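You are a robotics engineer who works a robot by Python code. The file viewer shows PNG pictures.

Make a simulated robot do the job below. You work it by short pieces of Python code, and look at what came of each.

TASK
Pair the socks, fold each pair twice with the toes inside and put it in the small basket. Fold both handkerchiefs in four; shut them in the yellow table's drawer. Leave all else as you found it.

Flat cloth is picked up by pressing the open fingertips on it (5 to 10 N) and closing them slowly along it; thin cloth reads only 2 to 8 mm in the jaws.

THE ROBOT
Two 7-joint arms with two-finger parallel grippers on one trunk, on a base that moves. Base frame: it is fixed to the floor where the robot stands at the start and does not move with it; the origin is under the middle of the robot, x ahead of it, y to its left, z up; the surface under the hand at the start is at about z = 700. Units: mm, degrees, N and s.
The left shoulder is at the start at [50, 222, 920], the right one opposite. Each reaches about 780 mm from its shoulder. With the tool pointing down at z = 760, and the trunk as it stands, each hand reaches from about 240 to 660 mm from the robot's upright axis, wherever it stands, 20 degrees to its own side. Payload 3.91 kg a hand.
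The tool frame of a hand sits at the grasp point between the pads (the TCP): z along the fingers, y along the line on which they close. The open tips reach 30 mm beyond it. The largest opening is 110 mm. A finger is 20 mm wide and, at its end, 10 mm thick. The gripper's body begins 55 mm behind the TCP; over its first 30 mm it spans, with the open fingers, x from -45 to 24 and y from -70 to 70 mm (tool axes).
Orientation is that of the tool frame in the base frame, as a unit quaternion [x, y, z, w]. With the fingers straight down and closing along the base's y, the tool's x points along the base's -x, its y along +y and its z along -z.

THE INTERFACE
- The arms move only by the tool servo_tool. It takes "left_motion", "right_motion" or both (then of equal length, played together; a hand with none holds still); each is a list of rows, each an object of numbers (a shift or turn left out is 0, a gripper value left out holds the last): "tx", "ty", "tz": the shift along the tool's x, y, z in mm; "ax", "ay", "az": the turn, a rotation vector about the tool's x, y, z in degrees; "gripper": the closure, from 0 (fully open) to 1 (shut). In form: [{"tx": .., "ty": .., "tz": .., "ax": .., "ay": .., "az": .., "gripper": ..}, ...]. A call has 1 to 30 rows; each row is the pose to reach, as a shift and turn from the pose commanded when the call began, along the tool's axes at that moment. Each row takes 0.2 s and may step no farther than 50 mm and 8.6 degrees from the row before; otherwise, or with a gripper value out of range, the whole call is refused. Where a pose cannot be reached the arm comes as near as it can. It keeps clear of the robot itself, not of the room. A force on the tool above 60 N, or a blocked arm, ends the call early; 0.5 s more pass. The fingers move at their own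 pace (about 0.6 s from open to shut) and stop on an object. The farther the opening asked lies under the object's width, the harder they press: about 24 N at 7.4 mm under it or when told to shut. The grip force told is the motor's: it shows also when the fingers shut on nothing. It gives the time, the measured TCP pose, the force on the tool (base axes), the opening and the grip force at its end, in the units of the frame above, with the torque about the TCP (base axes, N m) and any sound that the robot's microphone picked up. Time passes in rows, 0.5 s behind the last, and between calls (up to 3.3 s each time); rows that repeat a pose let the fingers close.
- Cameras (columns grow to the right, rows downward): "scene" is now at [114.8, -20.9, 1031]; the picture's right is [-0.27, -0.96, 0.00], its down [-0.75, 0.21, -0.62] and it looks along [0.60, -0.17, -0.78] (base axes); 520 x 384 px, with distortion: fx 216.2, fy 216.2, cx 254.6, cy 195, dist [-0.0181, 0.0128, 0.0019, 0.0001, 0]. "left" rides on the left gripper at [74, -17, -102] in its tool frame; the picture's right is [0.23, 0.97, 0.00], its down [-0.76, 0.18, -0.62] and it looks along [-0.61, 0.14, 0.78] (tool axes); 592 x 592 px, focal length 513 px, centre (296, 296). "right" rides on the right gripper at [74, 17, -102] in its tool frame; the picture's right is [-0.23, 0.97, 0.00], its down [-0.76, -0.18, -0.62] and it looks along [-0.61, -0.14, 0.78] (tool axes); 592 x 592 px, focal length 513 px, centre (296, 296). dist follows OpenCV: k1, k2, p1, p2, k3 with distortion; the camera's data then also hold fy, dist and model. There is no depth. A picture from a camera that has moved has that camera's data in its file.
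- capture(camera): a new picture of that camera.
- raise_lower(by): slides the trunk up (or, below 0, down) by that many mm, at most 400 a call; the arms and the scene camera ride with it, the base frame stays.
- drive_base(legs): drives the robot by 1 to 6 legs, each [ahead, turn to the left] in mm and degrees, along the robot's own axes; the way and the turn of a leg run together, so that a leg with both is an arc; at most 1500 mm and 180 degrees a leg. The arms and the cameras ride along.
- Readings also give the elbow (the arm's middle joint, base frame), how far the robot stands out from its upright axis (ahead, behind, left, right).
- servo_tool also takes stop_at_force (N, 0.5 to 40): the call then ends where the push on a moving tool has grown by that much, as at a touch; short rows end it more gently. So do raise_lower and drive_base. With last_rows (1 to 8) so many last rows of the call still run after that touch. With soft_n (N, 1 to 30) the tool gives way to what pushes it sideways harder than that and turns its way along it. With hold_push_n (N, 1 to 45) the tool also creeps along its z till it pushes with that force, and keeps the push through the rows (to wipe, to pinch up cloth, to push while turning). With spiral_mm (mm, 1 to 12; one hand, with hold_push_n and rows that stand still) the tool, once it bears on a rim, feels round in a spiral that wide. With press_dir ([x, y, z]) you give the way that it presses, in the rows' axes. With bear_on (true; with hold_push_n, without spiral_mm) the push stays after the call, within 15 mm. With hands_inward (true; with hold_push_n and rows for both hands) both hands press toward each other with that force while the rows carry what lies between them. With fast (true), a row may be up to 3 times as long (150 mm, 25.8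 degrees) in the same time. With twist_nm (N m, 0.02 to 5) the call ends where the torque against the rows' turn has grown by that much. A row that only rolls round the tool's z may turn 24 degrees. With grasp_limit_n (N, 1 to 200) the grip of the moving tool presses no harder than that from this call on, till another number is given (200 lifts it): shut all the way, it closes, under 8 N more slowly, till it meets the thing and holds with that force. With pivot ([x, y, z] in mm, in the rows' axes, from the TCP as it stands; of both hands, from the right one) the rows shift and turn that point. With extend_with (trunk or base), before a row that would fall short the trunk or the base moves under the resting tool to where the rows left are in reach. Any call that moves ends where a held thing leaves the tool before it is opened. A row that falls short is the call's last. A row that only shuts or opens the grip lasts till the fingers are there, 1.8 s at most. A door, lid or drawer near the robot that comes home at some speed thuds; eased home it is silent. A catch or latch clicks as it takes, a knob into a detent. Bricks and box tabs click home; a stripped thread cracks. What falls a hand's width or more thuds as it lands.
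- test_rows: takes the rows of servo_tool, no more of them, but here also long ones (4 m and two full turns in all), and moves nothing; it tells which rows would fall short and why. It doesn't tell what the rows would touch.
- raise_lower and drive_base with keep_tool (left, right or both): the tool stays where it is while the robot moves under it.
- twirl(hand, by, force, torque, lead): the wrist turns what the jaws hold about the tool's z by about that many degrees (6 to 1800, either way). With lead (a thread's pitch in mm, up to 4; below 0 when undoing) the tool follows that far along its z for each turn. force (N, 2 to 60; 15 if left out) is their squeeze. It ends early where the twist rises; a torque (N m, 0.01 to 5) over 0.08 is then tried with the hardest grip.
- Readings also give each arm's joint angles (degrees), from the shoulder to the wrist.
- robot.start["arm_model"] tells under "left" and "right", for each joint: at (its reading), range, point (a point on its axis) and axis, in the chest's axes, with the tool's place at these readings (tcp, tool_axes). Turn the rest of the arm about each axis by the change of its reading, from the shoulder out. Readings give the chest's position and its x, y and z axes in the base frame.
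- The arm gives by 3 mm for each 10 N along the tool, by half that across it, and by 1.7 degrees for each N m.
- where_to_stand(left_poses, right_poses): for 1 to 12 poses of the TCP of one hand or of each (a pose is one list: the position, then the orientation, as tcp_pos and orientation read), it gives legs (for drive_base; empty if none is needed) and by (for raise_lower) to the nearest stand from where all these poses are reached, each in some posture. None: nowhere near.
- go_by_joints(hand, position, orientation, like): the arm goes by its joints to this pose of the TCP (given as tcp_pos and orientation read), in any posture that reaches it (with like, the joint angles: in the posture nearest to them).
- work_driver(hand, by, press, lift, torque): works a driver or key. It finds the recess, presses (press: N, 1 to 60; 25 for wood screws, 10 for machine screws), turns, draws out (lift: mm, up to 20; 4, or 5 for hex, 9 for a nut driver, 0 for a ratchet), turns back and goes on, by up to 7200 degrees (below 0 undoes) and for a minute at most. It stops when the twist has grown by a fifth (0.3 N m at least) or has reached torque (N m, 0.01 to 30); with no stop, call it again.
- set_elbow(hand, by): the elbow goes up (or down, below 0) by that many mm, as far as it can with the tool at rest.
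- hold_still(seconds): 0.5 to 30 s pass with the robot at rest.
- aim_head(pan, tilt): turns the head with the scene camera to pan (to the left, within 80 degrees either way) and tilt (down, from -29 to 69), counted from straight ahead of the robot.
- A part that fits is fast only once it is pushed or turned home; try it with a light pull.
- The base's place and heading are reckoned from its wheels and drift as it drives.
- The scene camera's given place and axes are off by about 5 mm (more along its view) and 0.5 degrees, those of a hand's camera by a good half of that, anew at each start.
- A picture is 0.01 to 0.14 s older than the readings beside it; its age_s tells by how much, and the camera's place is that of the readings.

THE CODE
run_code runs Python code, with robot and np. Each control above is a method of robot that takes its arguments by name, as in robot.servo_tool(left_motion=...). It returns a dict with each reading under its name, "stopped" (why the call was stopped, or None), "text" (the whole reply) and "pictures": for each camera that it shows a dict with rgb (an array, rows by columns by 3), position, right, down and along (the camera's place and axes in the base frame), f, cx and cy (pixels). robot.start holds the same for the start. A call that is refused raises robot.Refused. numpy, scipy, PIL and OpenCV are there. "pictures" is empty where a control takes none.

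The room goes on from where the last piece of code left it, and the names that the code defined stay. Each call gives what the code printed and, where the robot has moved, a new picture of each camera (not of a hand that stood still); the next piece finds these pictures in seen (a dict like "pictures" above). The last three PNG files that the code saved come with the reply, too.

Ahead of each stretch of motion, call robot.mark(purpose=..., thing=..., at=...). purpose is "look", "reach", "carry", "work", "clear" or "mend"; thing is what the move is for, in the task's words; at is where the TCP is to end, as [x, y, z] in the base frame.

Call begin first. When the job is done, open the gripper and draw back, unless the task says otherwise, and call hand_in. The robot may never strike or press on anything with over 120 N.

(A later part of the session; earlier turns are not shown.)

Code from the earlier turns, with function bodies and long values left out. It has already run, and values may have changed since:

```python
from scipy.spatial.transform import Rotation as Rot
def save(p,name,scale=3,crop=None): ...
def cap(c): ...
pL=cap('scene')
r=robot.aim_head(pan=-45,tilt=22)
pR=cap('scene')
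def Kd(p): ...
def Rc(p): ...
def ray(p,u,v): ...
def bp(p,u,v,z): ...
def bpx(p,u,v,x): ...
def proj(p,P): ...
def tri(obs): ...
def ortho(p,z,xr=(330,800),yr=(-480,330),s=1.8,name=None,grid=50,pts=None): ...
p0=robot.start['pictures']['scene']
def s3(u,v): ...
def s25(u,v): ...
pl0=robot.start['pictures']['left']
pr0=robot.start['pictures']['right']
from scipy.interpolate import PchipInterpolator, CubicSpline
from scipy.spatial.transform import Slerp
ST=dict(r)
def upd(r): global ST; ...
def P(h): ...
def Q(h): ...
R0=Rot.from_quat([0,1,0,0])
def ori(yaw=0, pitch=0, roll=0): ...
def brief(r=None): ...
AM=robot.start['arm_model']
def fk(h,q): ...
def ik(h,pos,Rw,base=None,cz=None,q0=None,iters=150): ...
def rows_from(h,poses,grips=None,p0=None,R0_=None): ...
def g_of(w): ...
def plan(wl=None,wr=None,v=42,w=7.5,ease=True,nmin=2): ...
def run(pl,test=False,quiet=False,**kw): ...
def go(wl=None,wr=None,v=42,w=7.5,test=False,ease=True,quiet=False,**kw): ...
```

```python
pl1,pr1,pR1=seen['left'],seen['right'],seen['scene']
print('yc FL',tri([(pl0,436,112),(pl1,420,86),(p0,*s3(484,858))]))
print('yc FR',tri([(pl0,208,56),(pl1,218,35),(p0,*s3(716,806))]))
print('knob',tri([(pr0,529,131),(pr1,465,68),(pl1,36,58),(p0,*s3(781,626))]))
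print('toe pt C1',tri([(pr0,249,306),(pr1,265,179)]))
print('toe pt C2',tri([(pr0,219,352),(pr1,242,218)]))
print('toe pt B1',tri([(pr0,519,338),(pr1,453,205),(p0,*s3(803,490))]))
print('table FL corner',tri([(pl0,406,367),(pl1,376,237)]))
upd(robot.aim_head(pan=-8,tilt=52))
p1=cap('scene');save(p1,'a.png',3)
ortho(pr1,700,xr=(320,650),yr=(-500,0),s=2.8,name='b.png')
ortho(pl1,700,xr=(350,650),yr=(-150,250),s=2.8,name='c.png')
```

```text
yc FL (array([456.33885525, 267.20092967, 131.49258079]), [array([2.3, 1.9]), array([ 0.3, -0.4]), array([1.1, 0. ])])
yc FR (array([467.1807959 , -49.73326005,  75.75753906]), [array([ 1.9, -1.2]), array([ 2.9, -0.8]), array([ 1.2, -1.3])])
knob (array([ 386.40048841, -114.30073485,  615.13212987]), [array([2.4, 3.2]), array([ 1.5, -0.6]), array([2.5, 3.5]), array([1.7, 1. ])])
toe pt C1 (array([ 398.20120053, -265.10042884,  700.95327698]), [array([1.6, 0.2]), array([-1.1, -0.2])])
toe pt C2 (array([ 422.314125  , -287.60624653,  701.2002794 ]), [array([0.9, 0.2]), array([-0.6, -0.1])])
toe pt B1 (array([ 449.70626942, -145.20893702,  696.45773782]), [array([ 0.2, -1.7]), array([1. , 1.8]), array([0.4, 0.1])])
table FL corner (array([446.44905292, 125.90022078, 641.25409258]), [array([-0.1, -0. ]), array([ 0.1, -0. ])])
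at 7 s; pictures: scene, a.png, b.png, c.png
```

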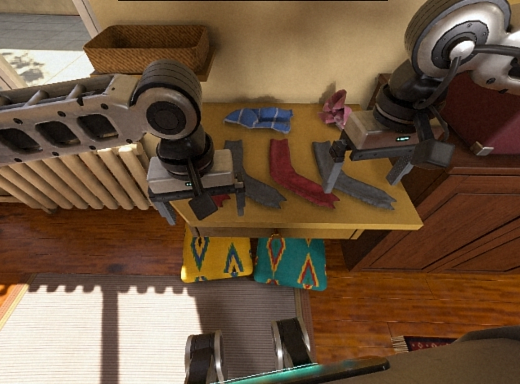

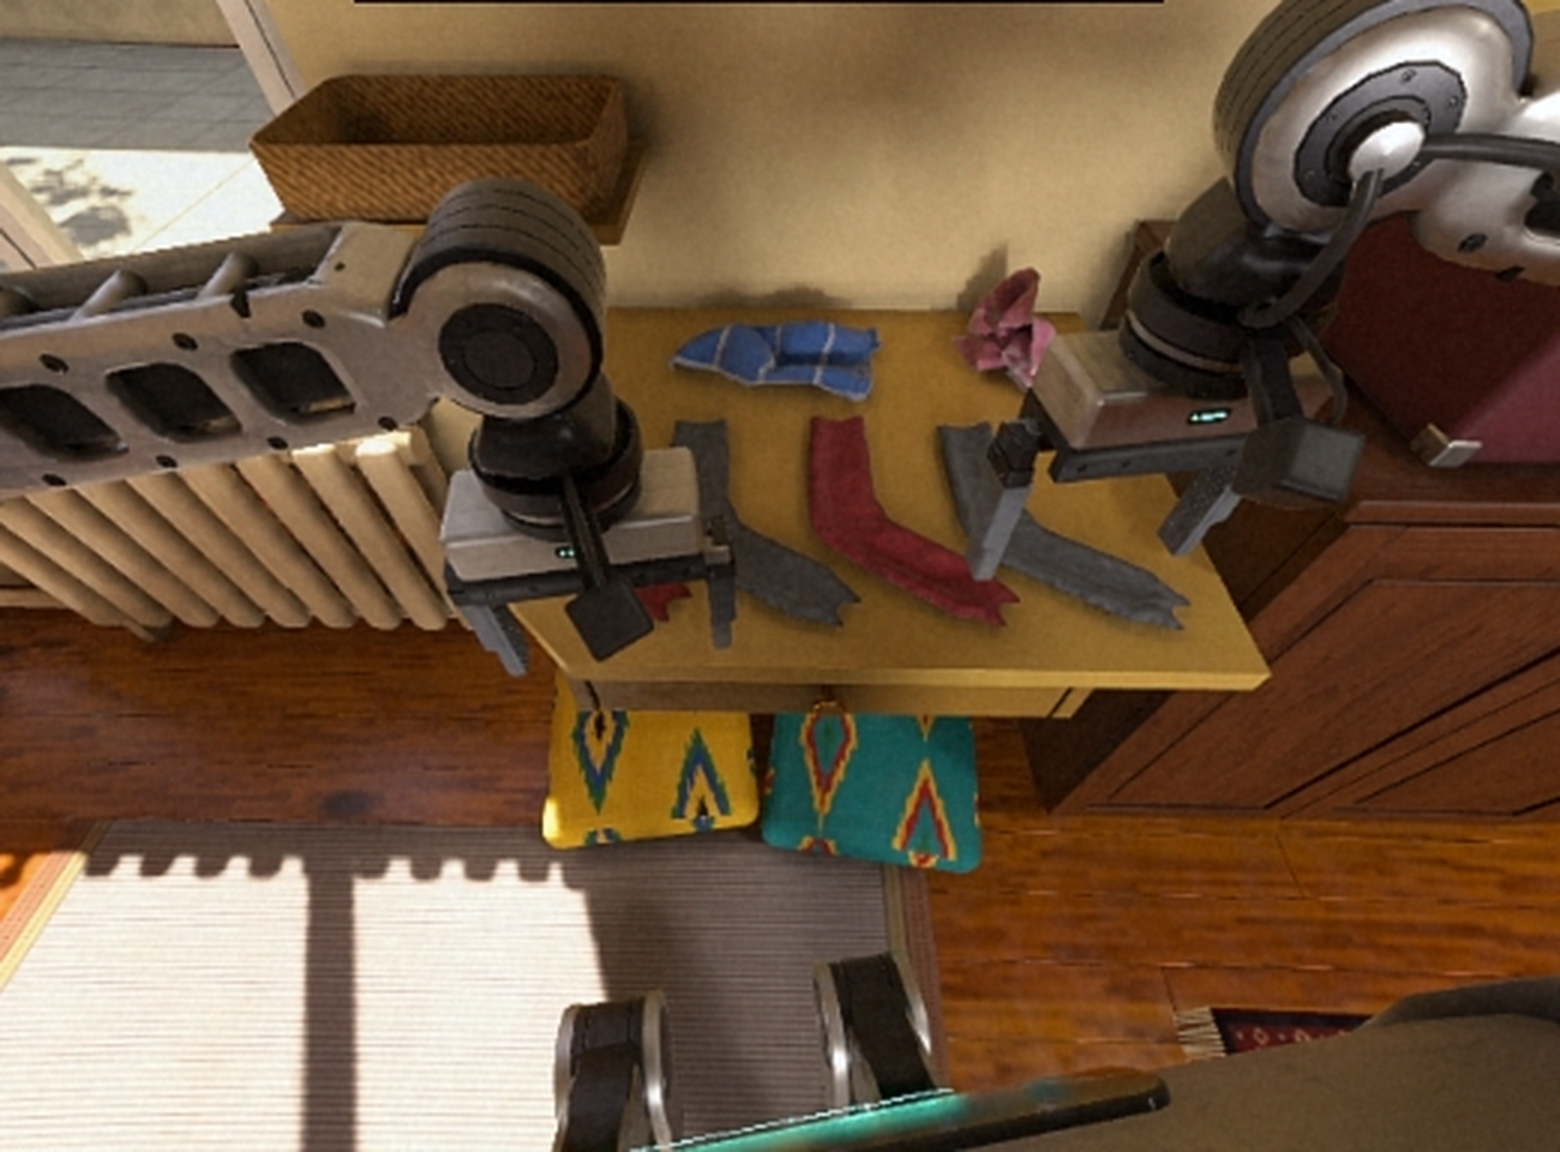

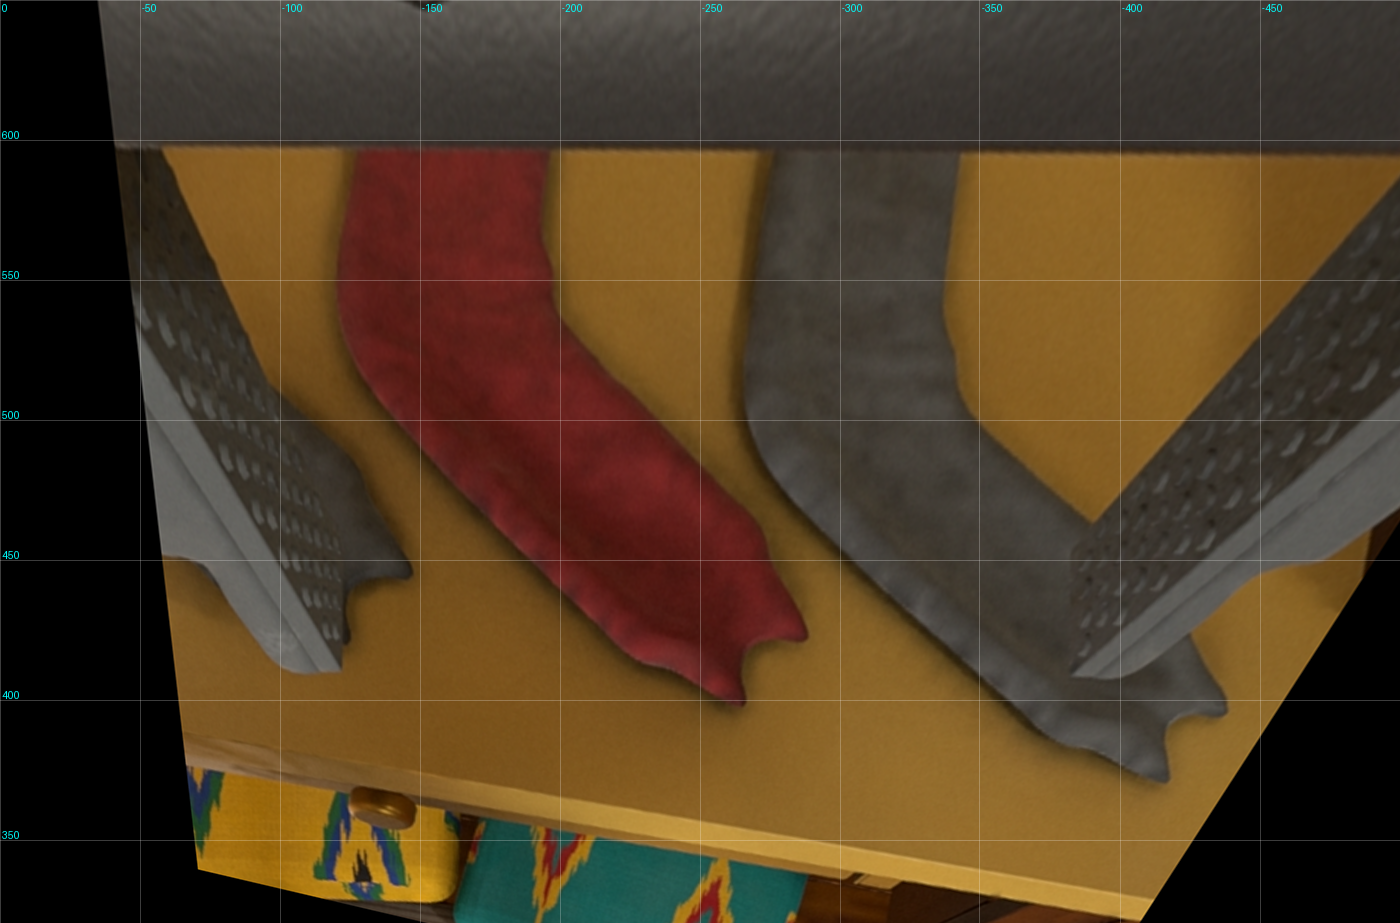

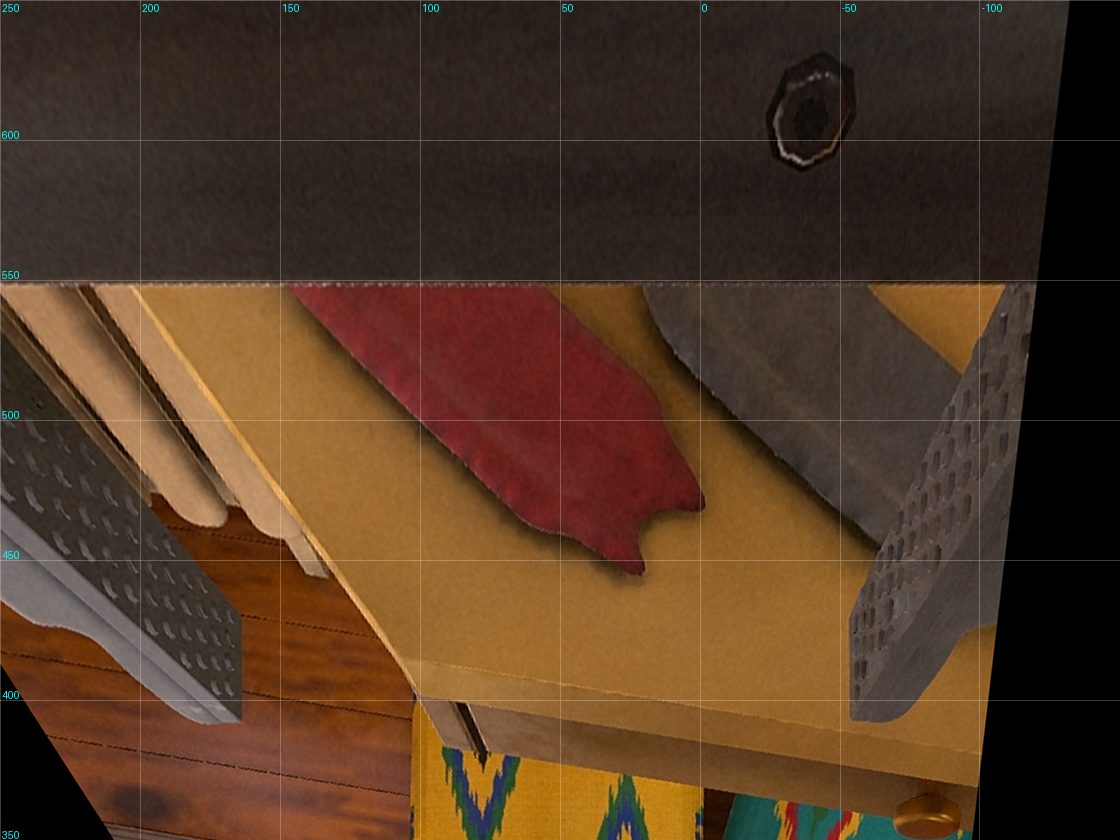

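```python
print('basket FL rim',tri([(p1,*s3(251,142)),(pL,*s25(763,333))]))
print('basket BL rim',tri([(p1,*s3(338,76)),(pL,*s25(825,317))]))
print('basket BR rim',tri([(p1,*s3(620,78)),(pL,*s25(1053,338))]))
print('basket FR rim',tri([(p1,*s3(590,146)),(pL,*s25(1025,366))]))
print('shelf FR',tri([(p0,*s3(462,62)),(pL,*s25(1020,428)),(p1,*s3(622,232))]))
print('shelf BR',tri([(p0,*s3(503,8)),(pL,*s25(1058,388)),(p1,*s3(645,145))]))
print('shelf FL',tri([(pL,*s25(747,378)),(p1,*s3(272,224))]))
print('wheel R',tri([(p0,*s3(872,903)),(p1,*s3(890,952))]),tri([(p0,*s3(793,928)),(p1,*s3(816,966))]))
print('wheel L',tri([(p0,*s3(505,1020)),(p1,*s3(560,1008))]),tri([(p0,*s3(618,986)),(p1,*s3(660,991))]))
print('cab top corner',tri([(p0,*s3(1362,300)),(p1,*s3(1352,500))]))
print('cab floor',tri([(p0,*s3(1032,752)),(p1,*s3(1053,810))]))
print('gram top corner',tri([(pR,*s25(765,390)),(pR1,290,190)]))
print('gram lid corner',tri([(pR,*s25(590,112)),(pR1,236,88)]))
print('table FR',tri([(p0,*s3(1279,521)),(p1,*s3(1270,673))]))
print('table BR',tri([(p0,*s3(1012,203)),(p1,*s3(1075,313))]))
print('pink top',tri([(p0,*s3(957,135)),(p1,*s3(1031,268)),(pR,*s25(474,473))]))
print('blue left',tri([(p0,*s3(557,268)),(p1,*s3(671,362)),(pR,*s25(103,660))]))
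print('blue FR',tri([(p0,*s3(786,293)),(p1,*s3(862,402)),(pR,*s25(360,614))]))
for z in (0,60): print('tc',bp(p1,*s3(765,842),z),bp(p1,*s3(978,868),z),'yc',bp(p1,*s3(548,846),z),bp(p1,*s3(757,822),z))
ortho(p1,700,xr=(300,1000),yr=(-600,300),s=1.6,name='a.png')
```

```text
basket FL rim (array([845.86851196, 351.28968413, 951.53561586]), [array([0.1, 0.1]), array([-0.1, -0. ])])
basket BL rim (array([1028.44861342,  322.16246526,  955.37657508]), [array([-0.3, -0.2]), array([0.2, 0.1])])
basket BR rim (array([955.33884274,  22.47698713, 961.5423402 ]), [array([-0.4, -0.3]), array([0.3, 0.3])])
basket FR rim (array([764.31319024,  46.4738751 , 959.85451001]), [array([0.4, 0.3]), array([-0.4, -0.4])])
shelf FR (array([736.18247154,  32.46145646, 903.1608143 ]), [array([-0.4, -0.1]), array([1. , 1.1]), array([-0.8, -0.8])])
shelf BR (array([968.63699246,   2.26694795, 896.39940893]), [array([-1.2, -1.5]), array([-0.6,  1.4]), array([ 0.7, -0.4])])
shelf FL (array([819.75780571, 358.5667472 , 893.09179335]), [array([-0.2, -0.2]), array([0.4, 0.2])])
wheel R (array([ 187.83932213, -115.01243321,  592.22518935]), [array([2.2, 0.1]), array([-1.8, -0.3])]) (array([176.48962471, -53.48892323, 665.9655122 ]), [array([ 0.3, -0.1]), array([-0.2,  0. ])])
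wheel L (array([215.49781808, 177.14393377, 392.68081442]), [array([-2.4,  3.6]), array([ 2. , -2.6])]) (array([201.39293442,  67.43603642, 488.92929843]), [array([-1.7,  2.1]), array([ 1.4, -1.6])])
cab top corner (array([ 396.89551618, -494.11370248,  822.79212329]), [array([-0.8, -0.2]), array([0.6, 0.3])])
cab floor (array([ 434.58883661, -577.02338071,    4.4239475 ]), [array([-0.1, -0.1]), array([0.1, 0.1])])
gram top corner (array([ 482.86124139, -634.71329388,  948.82183756]), [array([-6.6, -2.8]), array([6.1, 2.7])])
gram lid corner (array([ 756.58292902, -622.5182651 , 1276.21754545]), [array([-0.5, -0. ]), array([0.4, 0. ])])
table FR (array([ 324.5616867 , -458.29340065,  702.03163235]), [array([0.1, 0. ]), array([-0.1, -0.1])])
table BR (array([ 883.69430249, -554.61003316,  695.74609813]), [array([-1.5, -0.2]), array([1.3, 0.3])])
pink top (array([ 831.4926058 , -434.0972188 ,  792.02824164]), [array([-0.1,  0.5]), array([ 0.7, -0.1]), array([-0.6, -0.1])])
blue left (array([814.14167677,   4.36507877, 712.80075394]), [array([0.3, 1. ]), array([-0.2,  0.8]), array([-0.3, -2. ])])
blue FR (array([ 722.0781132 , -212.71357515,  702.14347259]), [array([-0.2,  0.7]), array([0.6, 0.1]), array([-0.6, -0.6])])
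tc [454.56351689 -59.34884357   0.        ] [ 360.74879606 -411.80446162    0.        ] yc [500.53633667 314.33672692   0.        ] [490.59992837 -50.17749618   0.        ]
tc [437.10390841 -56.84739738  60.        ] [ 348.13290435 -391.10549621   60.        ] yc [480.70312076 297.54453725  60.        ] [471.27973587 -48.14957279  60.        ]
at 7 s; pictures: a.png
```

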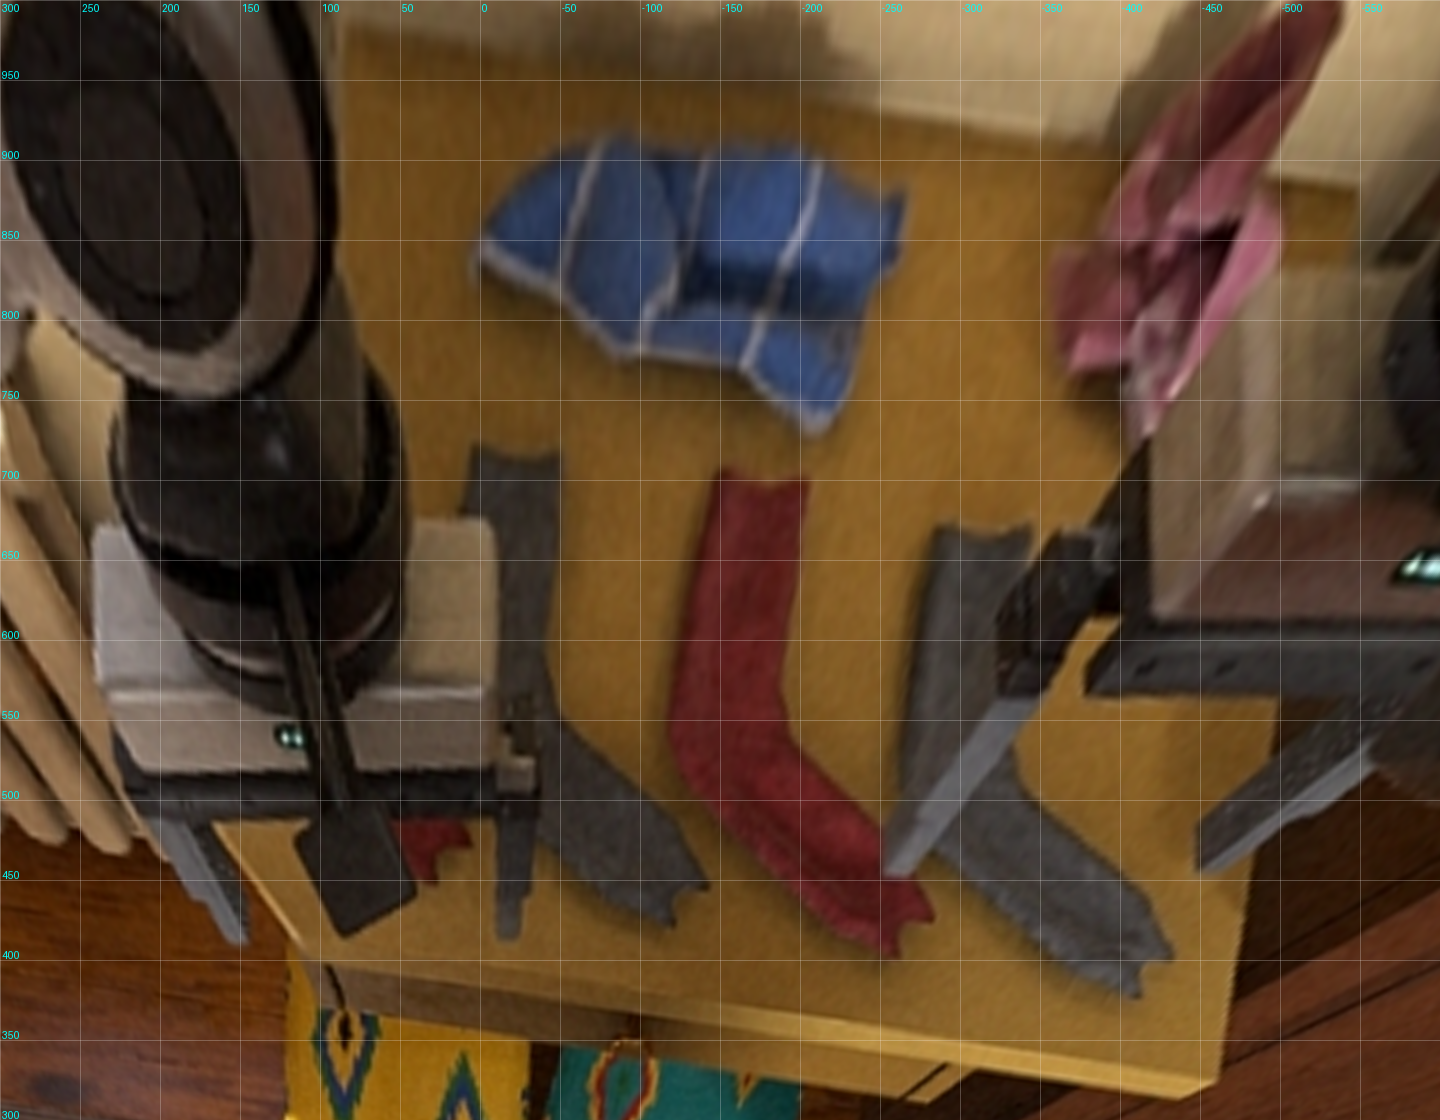

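```python
upd(robot.aim_head(pan=-8,tilt=69))
p2=cap('scene');save(p2,'a.png',3);print(p2['position'],p1['position'],ST['stands out'])
```

```text
[  96.7   -8.1 1142.5] [ 116.4  -10.9 1162.1] [390.0, 290.0, 390.0, 540.0]
at 8 s; pictures: scene, a.png
```

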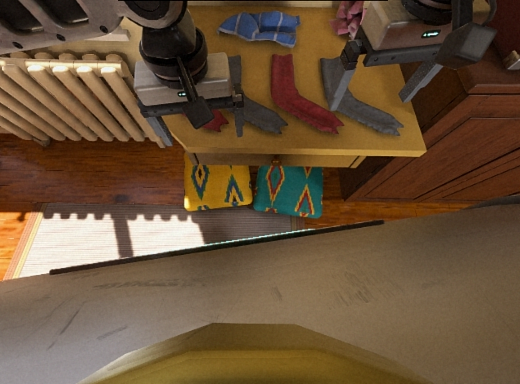

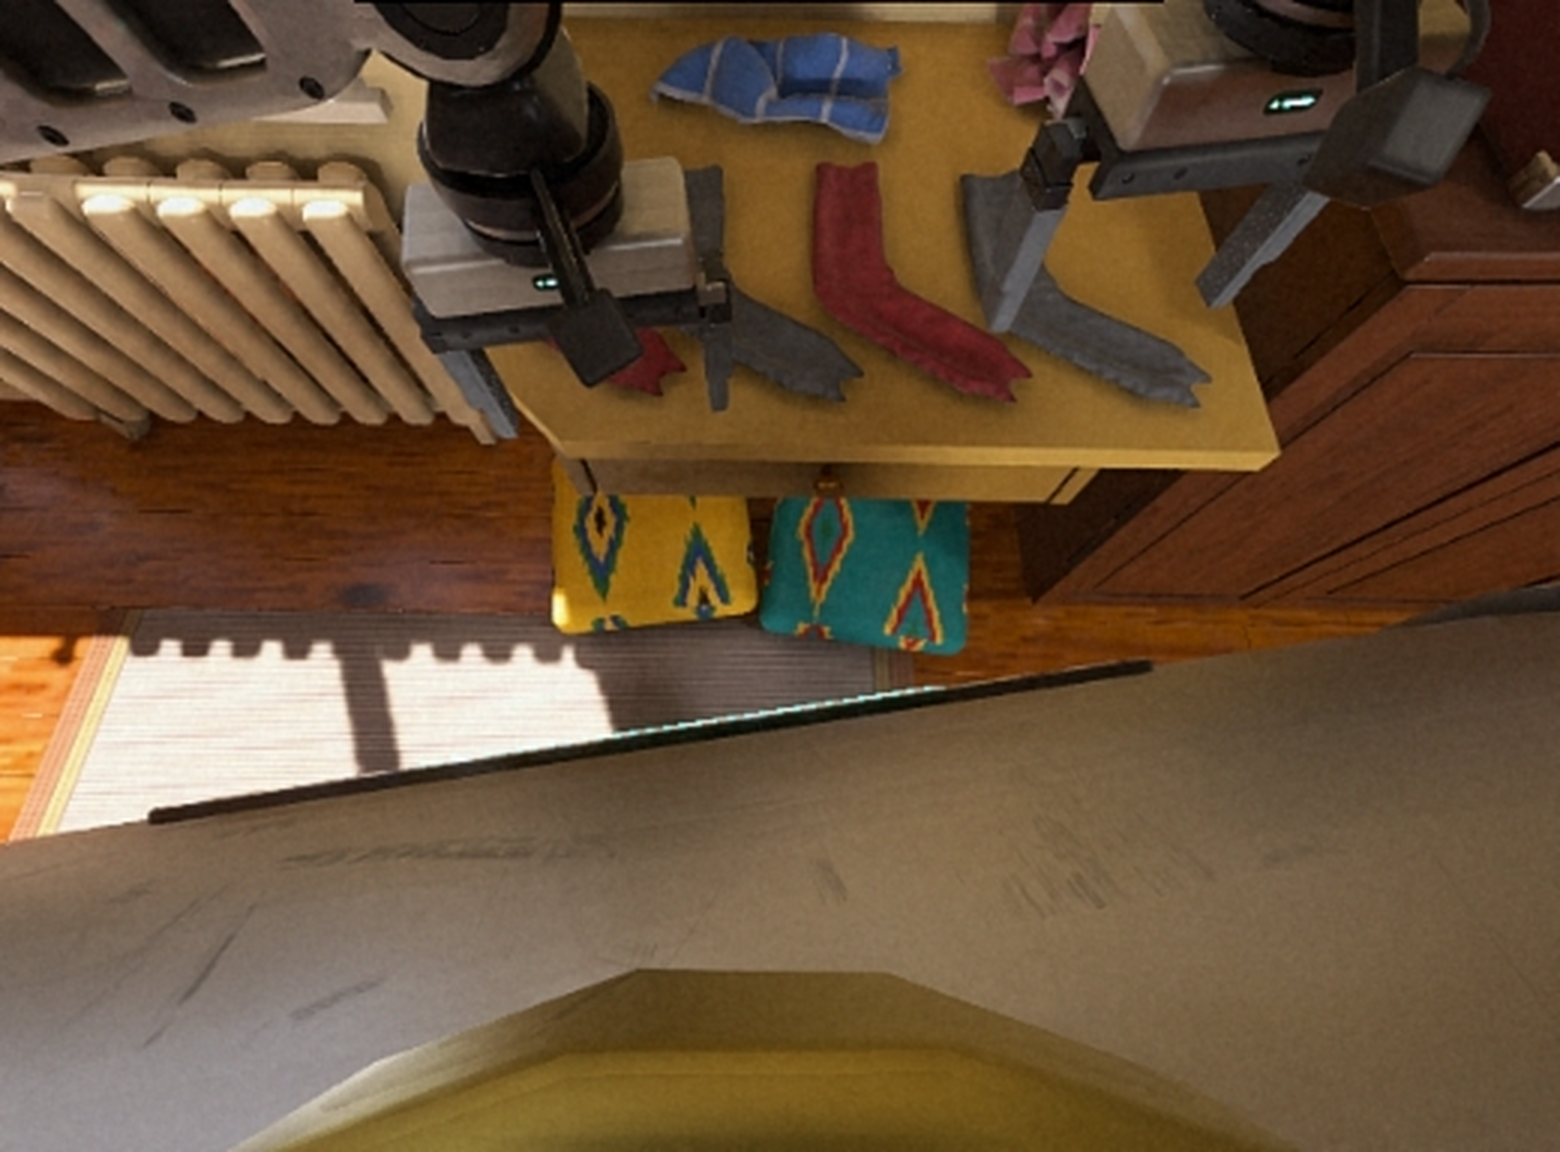

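```python
robot.mark(purpose="reach",thing="socks",at=[466,-158,856])
upd(robot.drive_base(legs=[[40,-40],[60,0],[60,20]]));brief()
upd(robot.aim_head(pan=14,tilt=50))
p3=cap('scene');save(p3,'a.png',3)
ortho(p3,700,xr=(300,1000),yr=(-600,300),s=1.6,name='b.png')
```

```text
t=12.3 stopped=None base=[132.6, -82.3, -20.4] chestz=1052
 left pos=[466.4, -163.3, 857.0] ypr=(-20,0,-0) F=[1.5, 1.4, 0.1] w=110.1 gf=0.1 q=[82.3, 24.8, -83.2, 116.9, 85.4, -96.2, 91.4] el=[555.0, 110.0, 1017.0]
 right pos=[365.4, -414.8, 905.1] ypr=(-21,-0,0) F=[2.3, -1.2, -0.2] w=110.1 gf=0.1 q=[89.8, 64.1, -80.0, 129.6, -83.8, 97.5, -114.1] el=[151.0, -604.0, 1055.0]
at 14 s; pictures: scene, right, left, a.png, b.png
```

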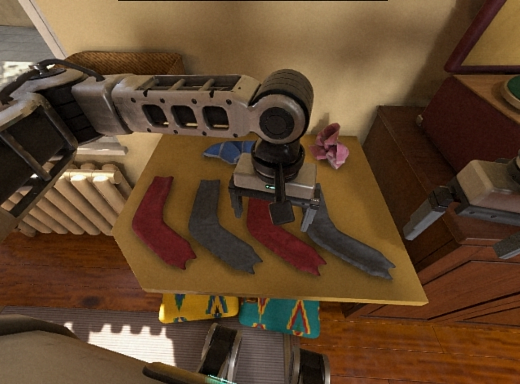

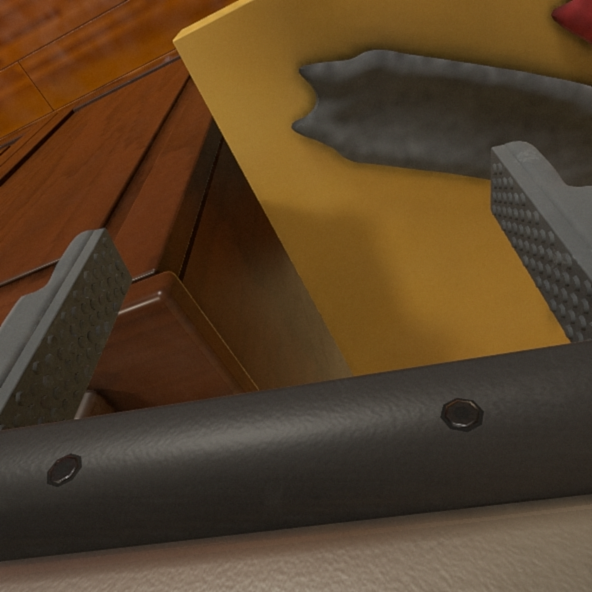

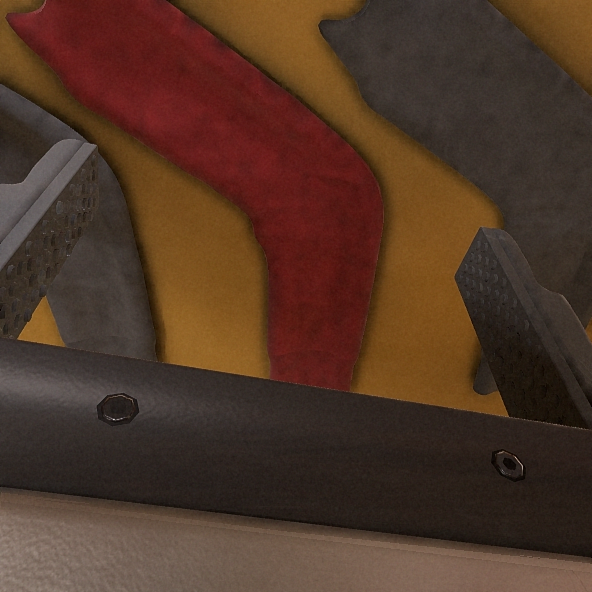

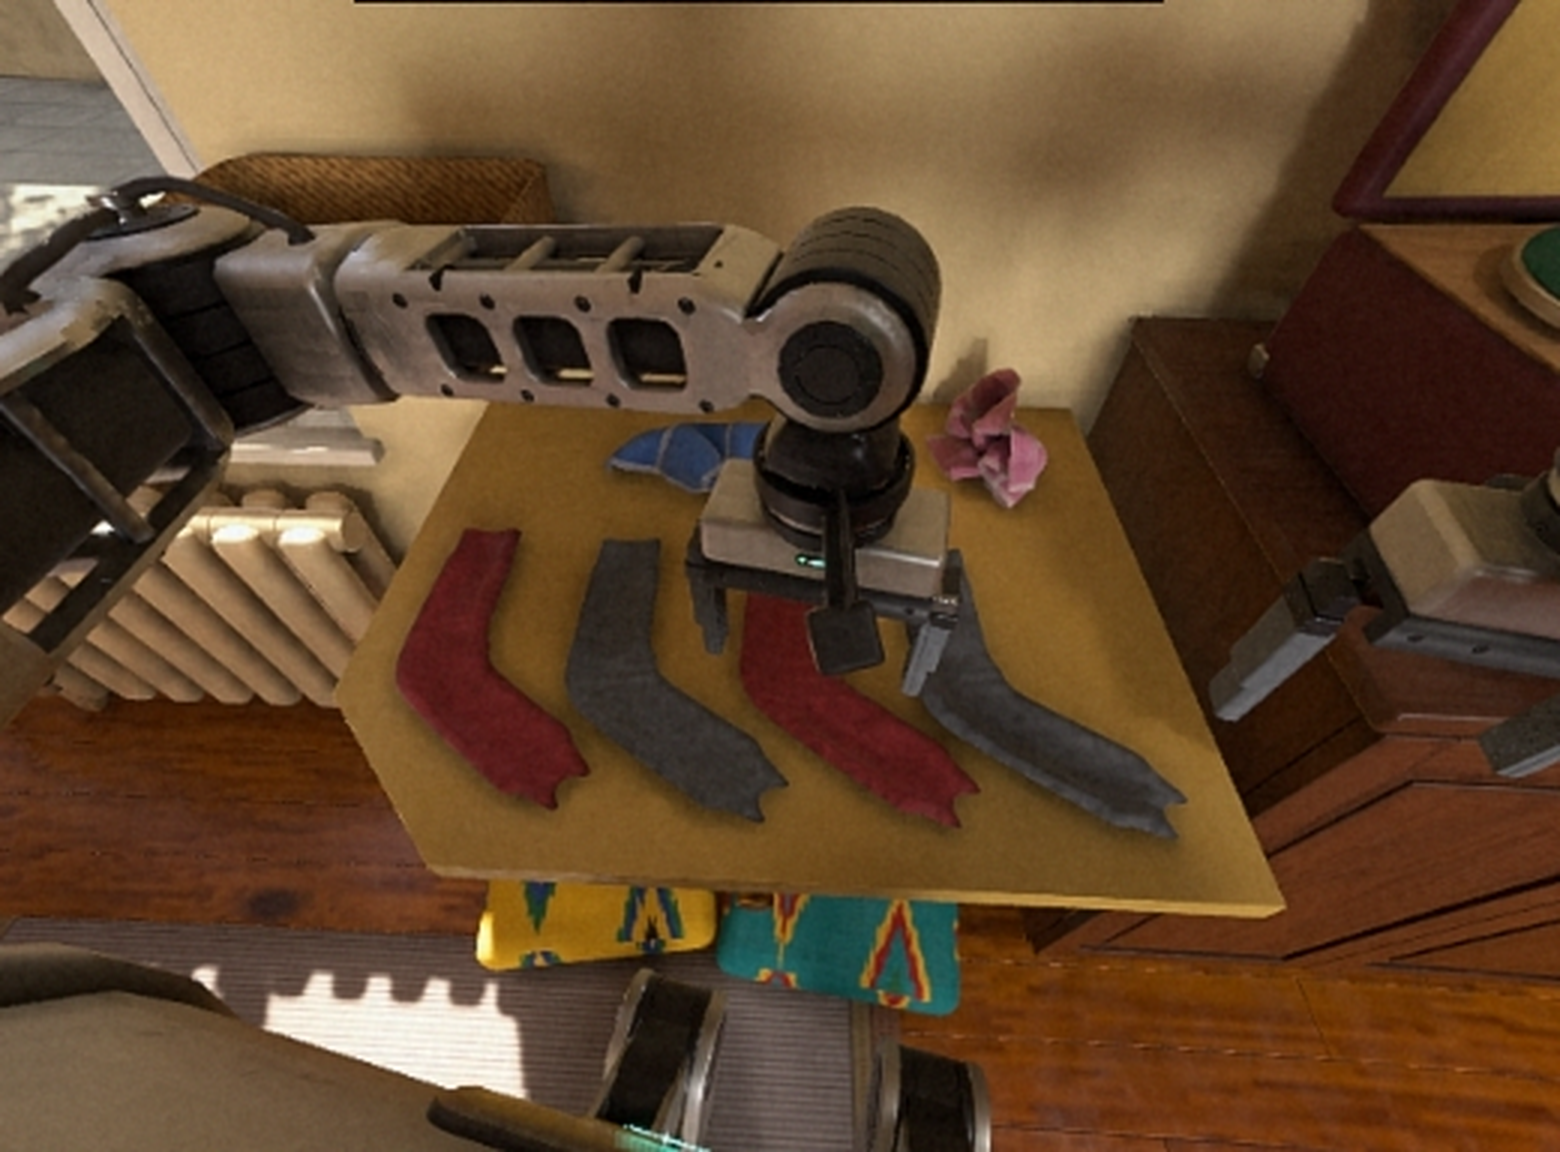

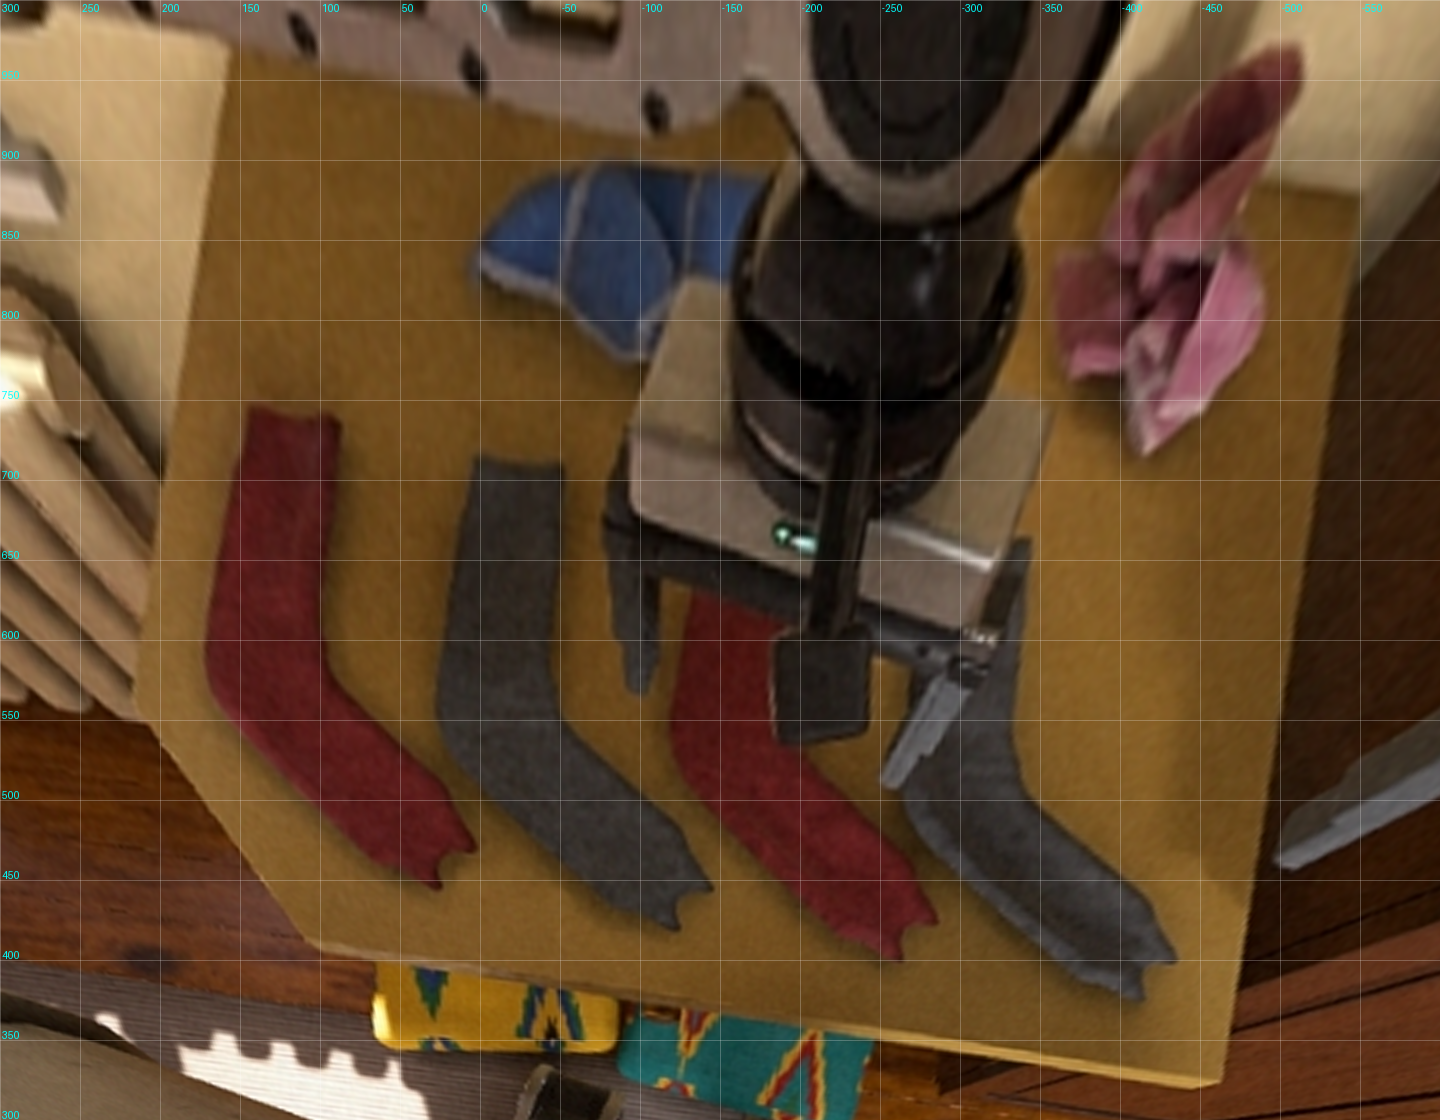

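```python
ortho(seen['right'],700,xr=(320,600),yr=(-550,-250),s=3,name='c.png')
TZ=698.
def tcp(xy,R,h=0):
    """TCP such that the lowest fingertip edge's middle is over xy at height h above the table"""
    z=R.apply([0,0,1]);x=R.apply([1,0,0])
    p=np.array([xy[0],xy[1],TZ+h])-30*z
    p[2]+=10*abs(x[2])
    return p
RL=ori(-6,10);RR=ori(-44,8)
gL=np.array([632,-310.]);gR=np.array([422,-386.])
wl=[(tcp(gL,RL,70)+[-10,10,0],RL,40),(tcp(gL,RL,14),RL,40)]
wr=[(tcp(gR,RR,80)+[-8,0,0],RR,38),(tcp(gR,RR,14),RR,38)]
print(ik('left',wl[1][0],RL),ik('right',wr[1][0],RR))
go(wl,wr,test=True)
sh=np.array([45,290.5])
print(ik('left',tcp(gL+sh,RL),RL),ik('right',tcp(gR+sh,RR),RR))
```

```text
(array([ 76.,  -5., -91.,  50.,  69., -78.,  72.]), 0.0, 0.0, array([508., -34., 978.])) (array([  71.,   50.,  -94.,  120., -118.,   82.,  -82.]), 0.0, 0.0, array([ 212., -577.,  985.]))
9 rows: every row is in reach
(array([ 71.,  49., -90.,  95.,  67., -73.,  65.]), 0.0, 0.0, array([517., 237., 984.])) (array([  71.,   -7.,  -99.,   92., -116.,   89.,  -55.]), 0.0, 0.0, array([ 380., -353.,  953.]))
at 14 s; pictures: scene, c.png
```

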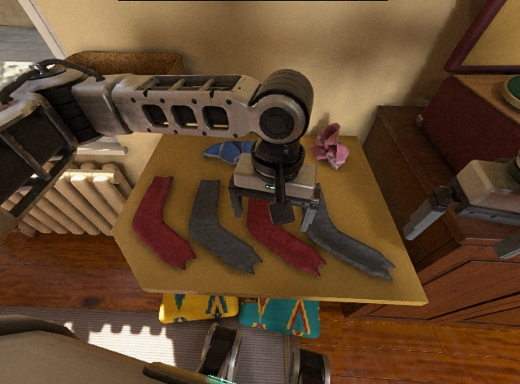

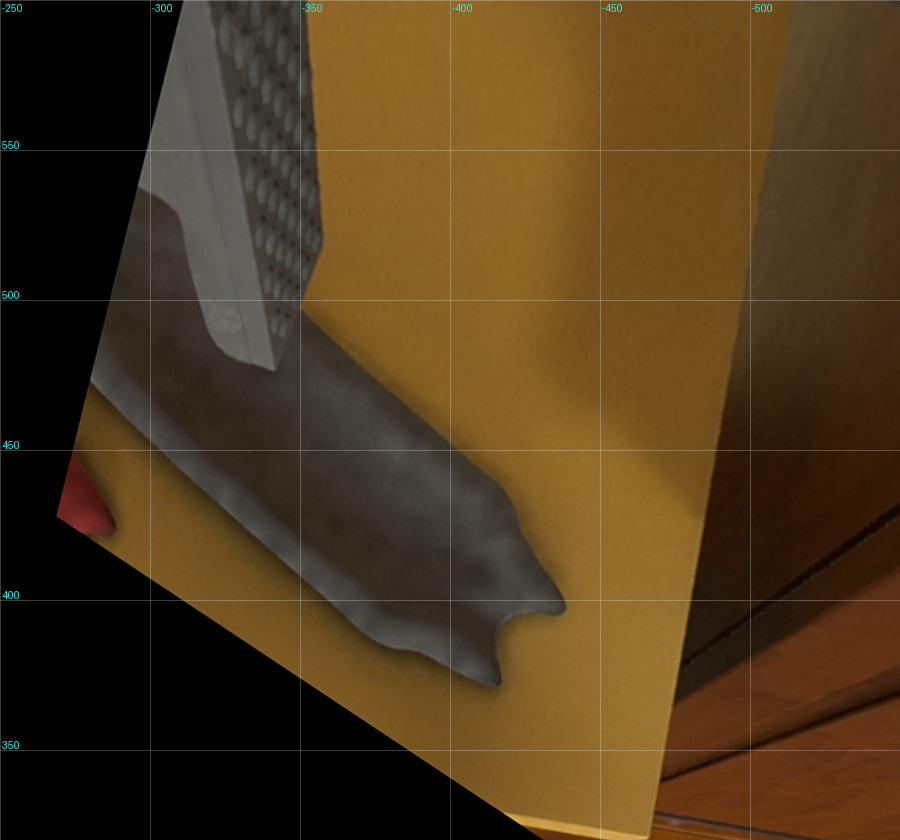

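```python
print('cab corner',tri([(seen['right'],170,272),(p1,*s3(1352,500)),(p3,*s3(1375,728))]))
RR=ori(-42,10);gR=np.array([421,-386.])
wr=[(tcp(gR,RR,90)+[-8,4,0],RR,38),(tcp(gR,RR,14),RR,38)]
robot.mark(purpose="reach",thing="grey sock",at=list(map(float,tcp(gR,RR,4))))
go(wl,wr)
```

```text
cab corner (array([ 390.32878955, -490.06122471,  821.78560875]), [array([16.3,  4.3]), array([0.7, 2.9]), array([ 3.9, -0.9])])
t=15.8 stopped=None base=[132.8, -82.4, -20.4] chestz=1052
 left pos=[626.6, -309.4, 743.2] ypr=(-6,10,0) F=[0.9, 0.9, -1.2] w=39.7 gf=0.1 q=[75.6, -4.6, -91.0, 50.9, 69.0, -78.1, 72.7] el=[511.0, -34.0, 979.0]
 right pos=[417.3, -382.7, 743.4] ypr=(-42,10,-0) F=[0.4, 0.1, 0.3] w=38.1 gf=0.1 q=[72.3, 49.6, -96.0, 122.2, -120.4, 81.6, -81.9] el=[214.0, -579.0, 987.0] ["left joints allow a turn about the tool's z of: [240.0, -100.0]", "right joints allow a turn about the tool's z of: [280.0, -100.0]"]
at 16 s; pictures: scene, right, left
```

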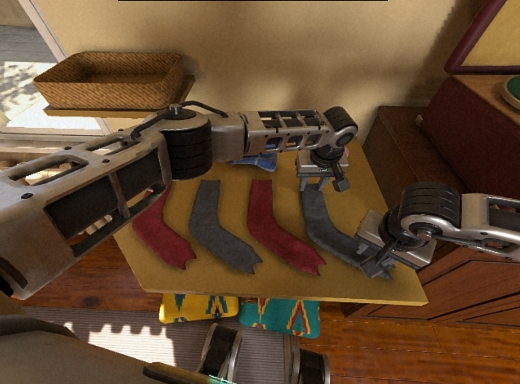

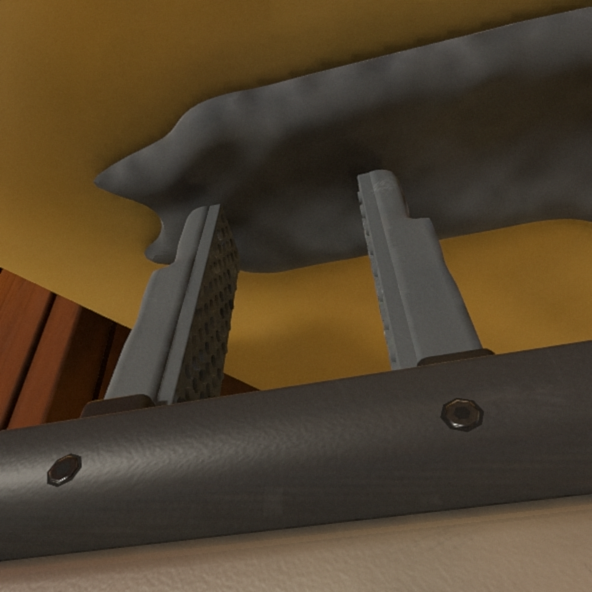

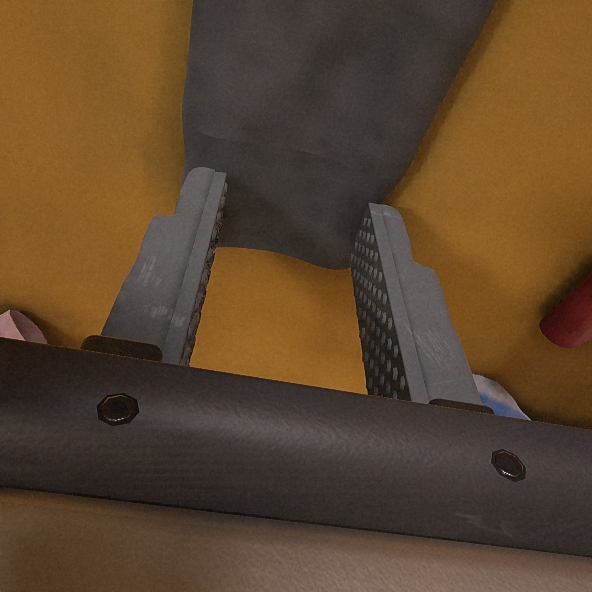

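```python
ortho(seen['left'],702,xr=(540,720),yr=(-400,-220),s=4,name='a.png',grid=20)
ortho(seen['right'],702,xr=(340,520),yr=(-470,-290),s=4,name='b.png',grid=20)
def tipz(h):
    R=Q(h);return (P(h)+30*R.apply([0,0,1]))[2]-10*abs(R.apply([1,0,0])[2])
rows=[dict(tz=4),dict(tz=7)]+[dict(tz=7)]*4
r=upd(robot.servo_tool(left_motion=rows,right_motion=rows,hold_push_n=7));brief(r)
print(tipz('left'),tipz('right'))
```

```text
t=17.1 stopped=None base=[132.8, -82.4, -20.4] chestz=1052
 left pos=[629.0, -310.3, 733.2] ypr=(-6,10,-0) F=[-1.2, 3.3, 6.5] w=39.7 gf=0.0 q=[74.4, -5.6, -91.0, 48.2, 68.4, -76.8, 71.3] el=[507.0, -38.0, 973.0]
 right pos=[418.3, -383.6, 733.4] ypr=(-42,10,-0) F=[-1.3, 0.2, 7.6] w=37.9 gf=0.1 q=[71.2, 49.3, -96.5, 120.8, -121.7, 80.3, -82.2] el=[214.0, -578.0, 983.0] ["left joints allow a turn about the tool's z of: [240.0, -100.0]", "right joints allow a turn about the tool's z of: [290.0, -100.0]"]
701.9195535841924 702.1081692765772
at 17 s; pictures: scene, right, left, a.png, b.png
```

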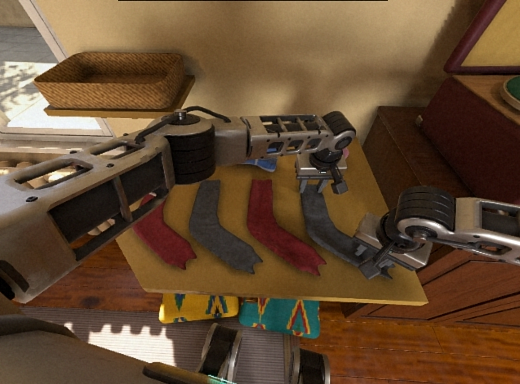

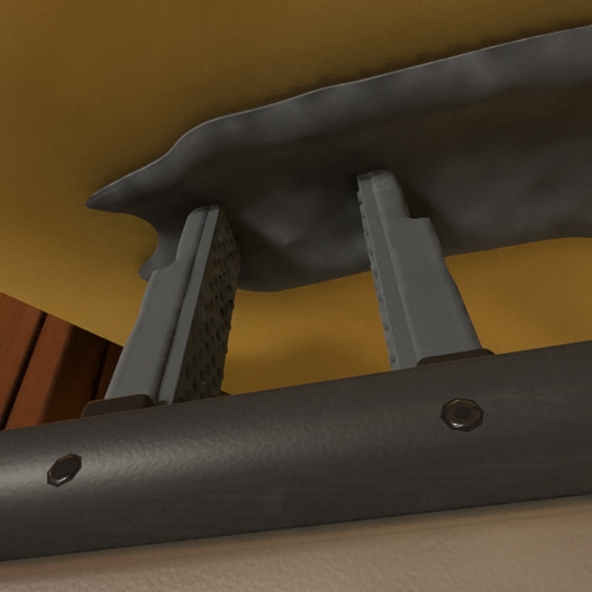

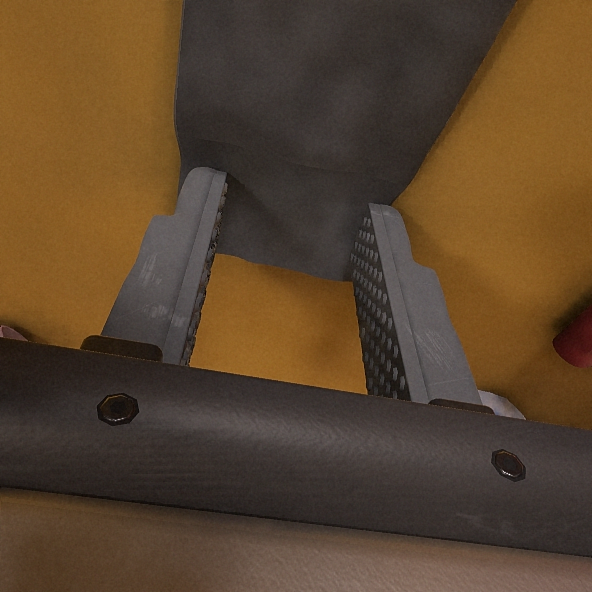

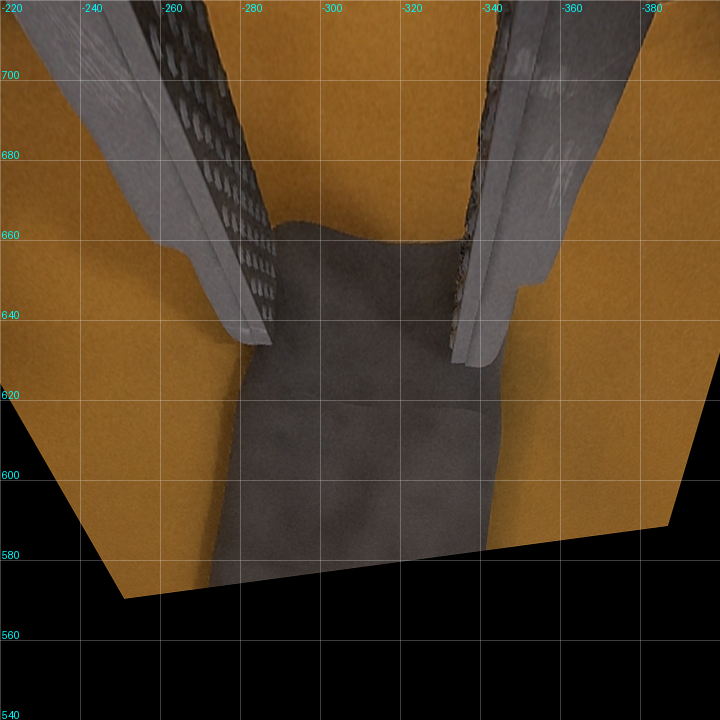

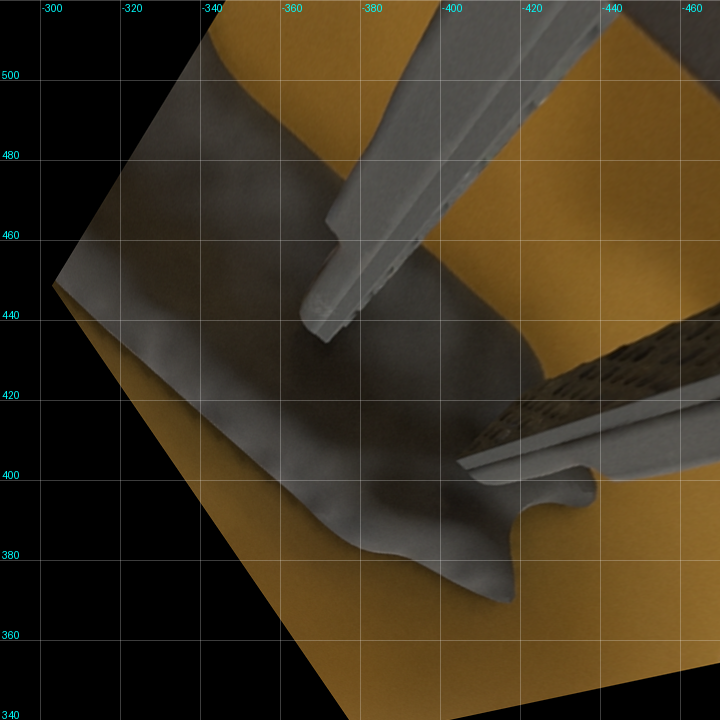

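```python
TZ=700.
def close_rows(w0,n=7): return [dict(gripper=g_of(w0*(1-(i+1)/n))) for i in range(n)]+[dict(gripper=1.0)]
r=upd(robot.servo_tool(left_motion=close_rows(40),right_motion=close_rows(38),hold_push_n=7));brief(r)
print(tipz('left'),tipz('right'))
```

```text
t=24.9 stopped=None base=[132.8, -82.4, -20.4] chestz=1052
 left pos=[629.3, -310.2, 733.2] ypr=(-6,10,-0) F=[0.6, 0.3, 7.4] w=5.6 gf=2.0 q=[74.3, -5.2, -90.8, 48.8, 68.1, -76.6, 71.3] el=[508.0, -36.0, 973.0]
 right pos=[419.3, -383.8, 733.4] ypr=(-42,10,0) F=[-0.3, 1.4, 6.8] w=3.4 gf=23.7 q=[71.1, 49.4, -96.3, 120.7, -121.7, 80.0, -82.3] el=[214.0, -578.0, 983.0] ["left joints allow a turn about the tool's z of: [240.0, -100.0]", "right joints allow a turn about the tool's z of: [290.0, -100.0]"]
701.9096065047279 702.114902537999
at 25 s; pictures: scene, right, left
```

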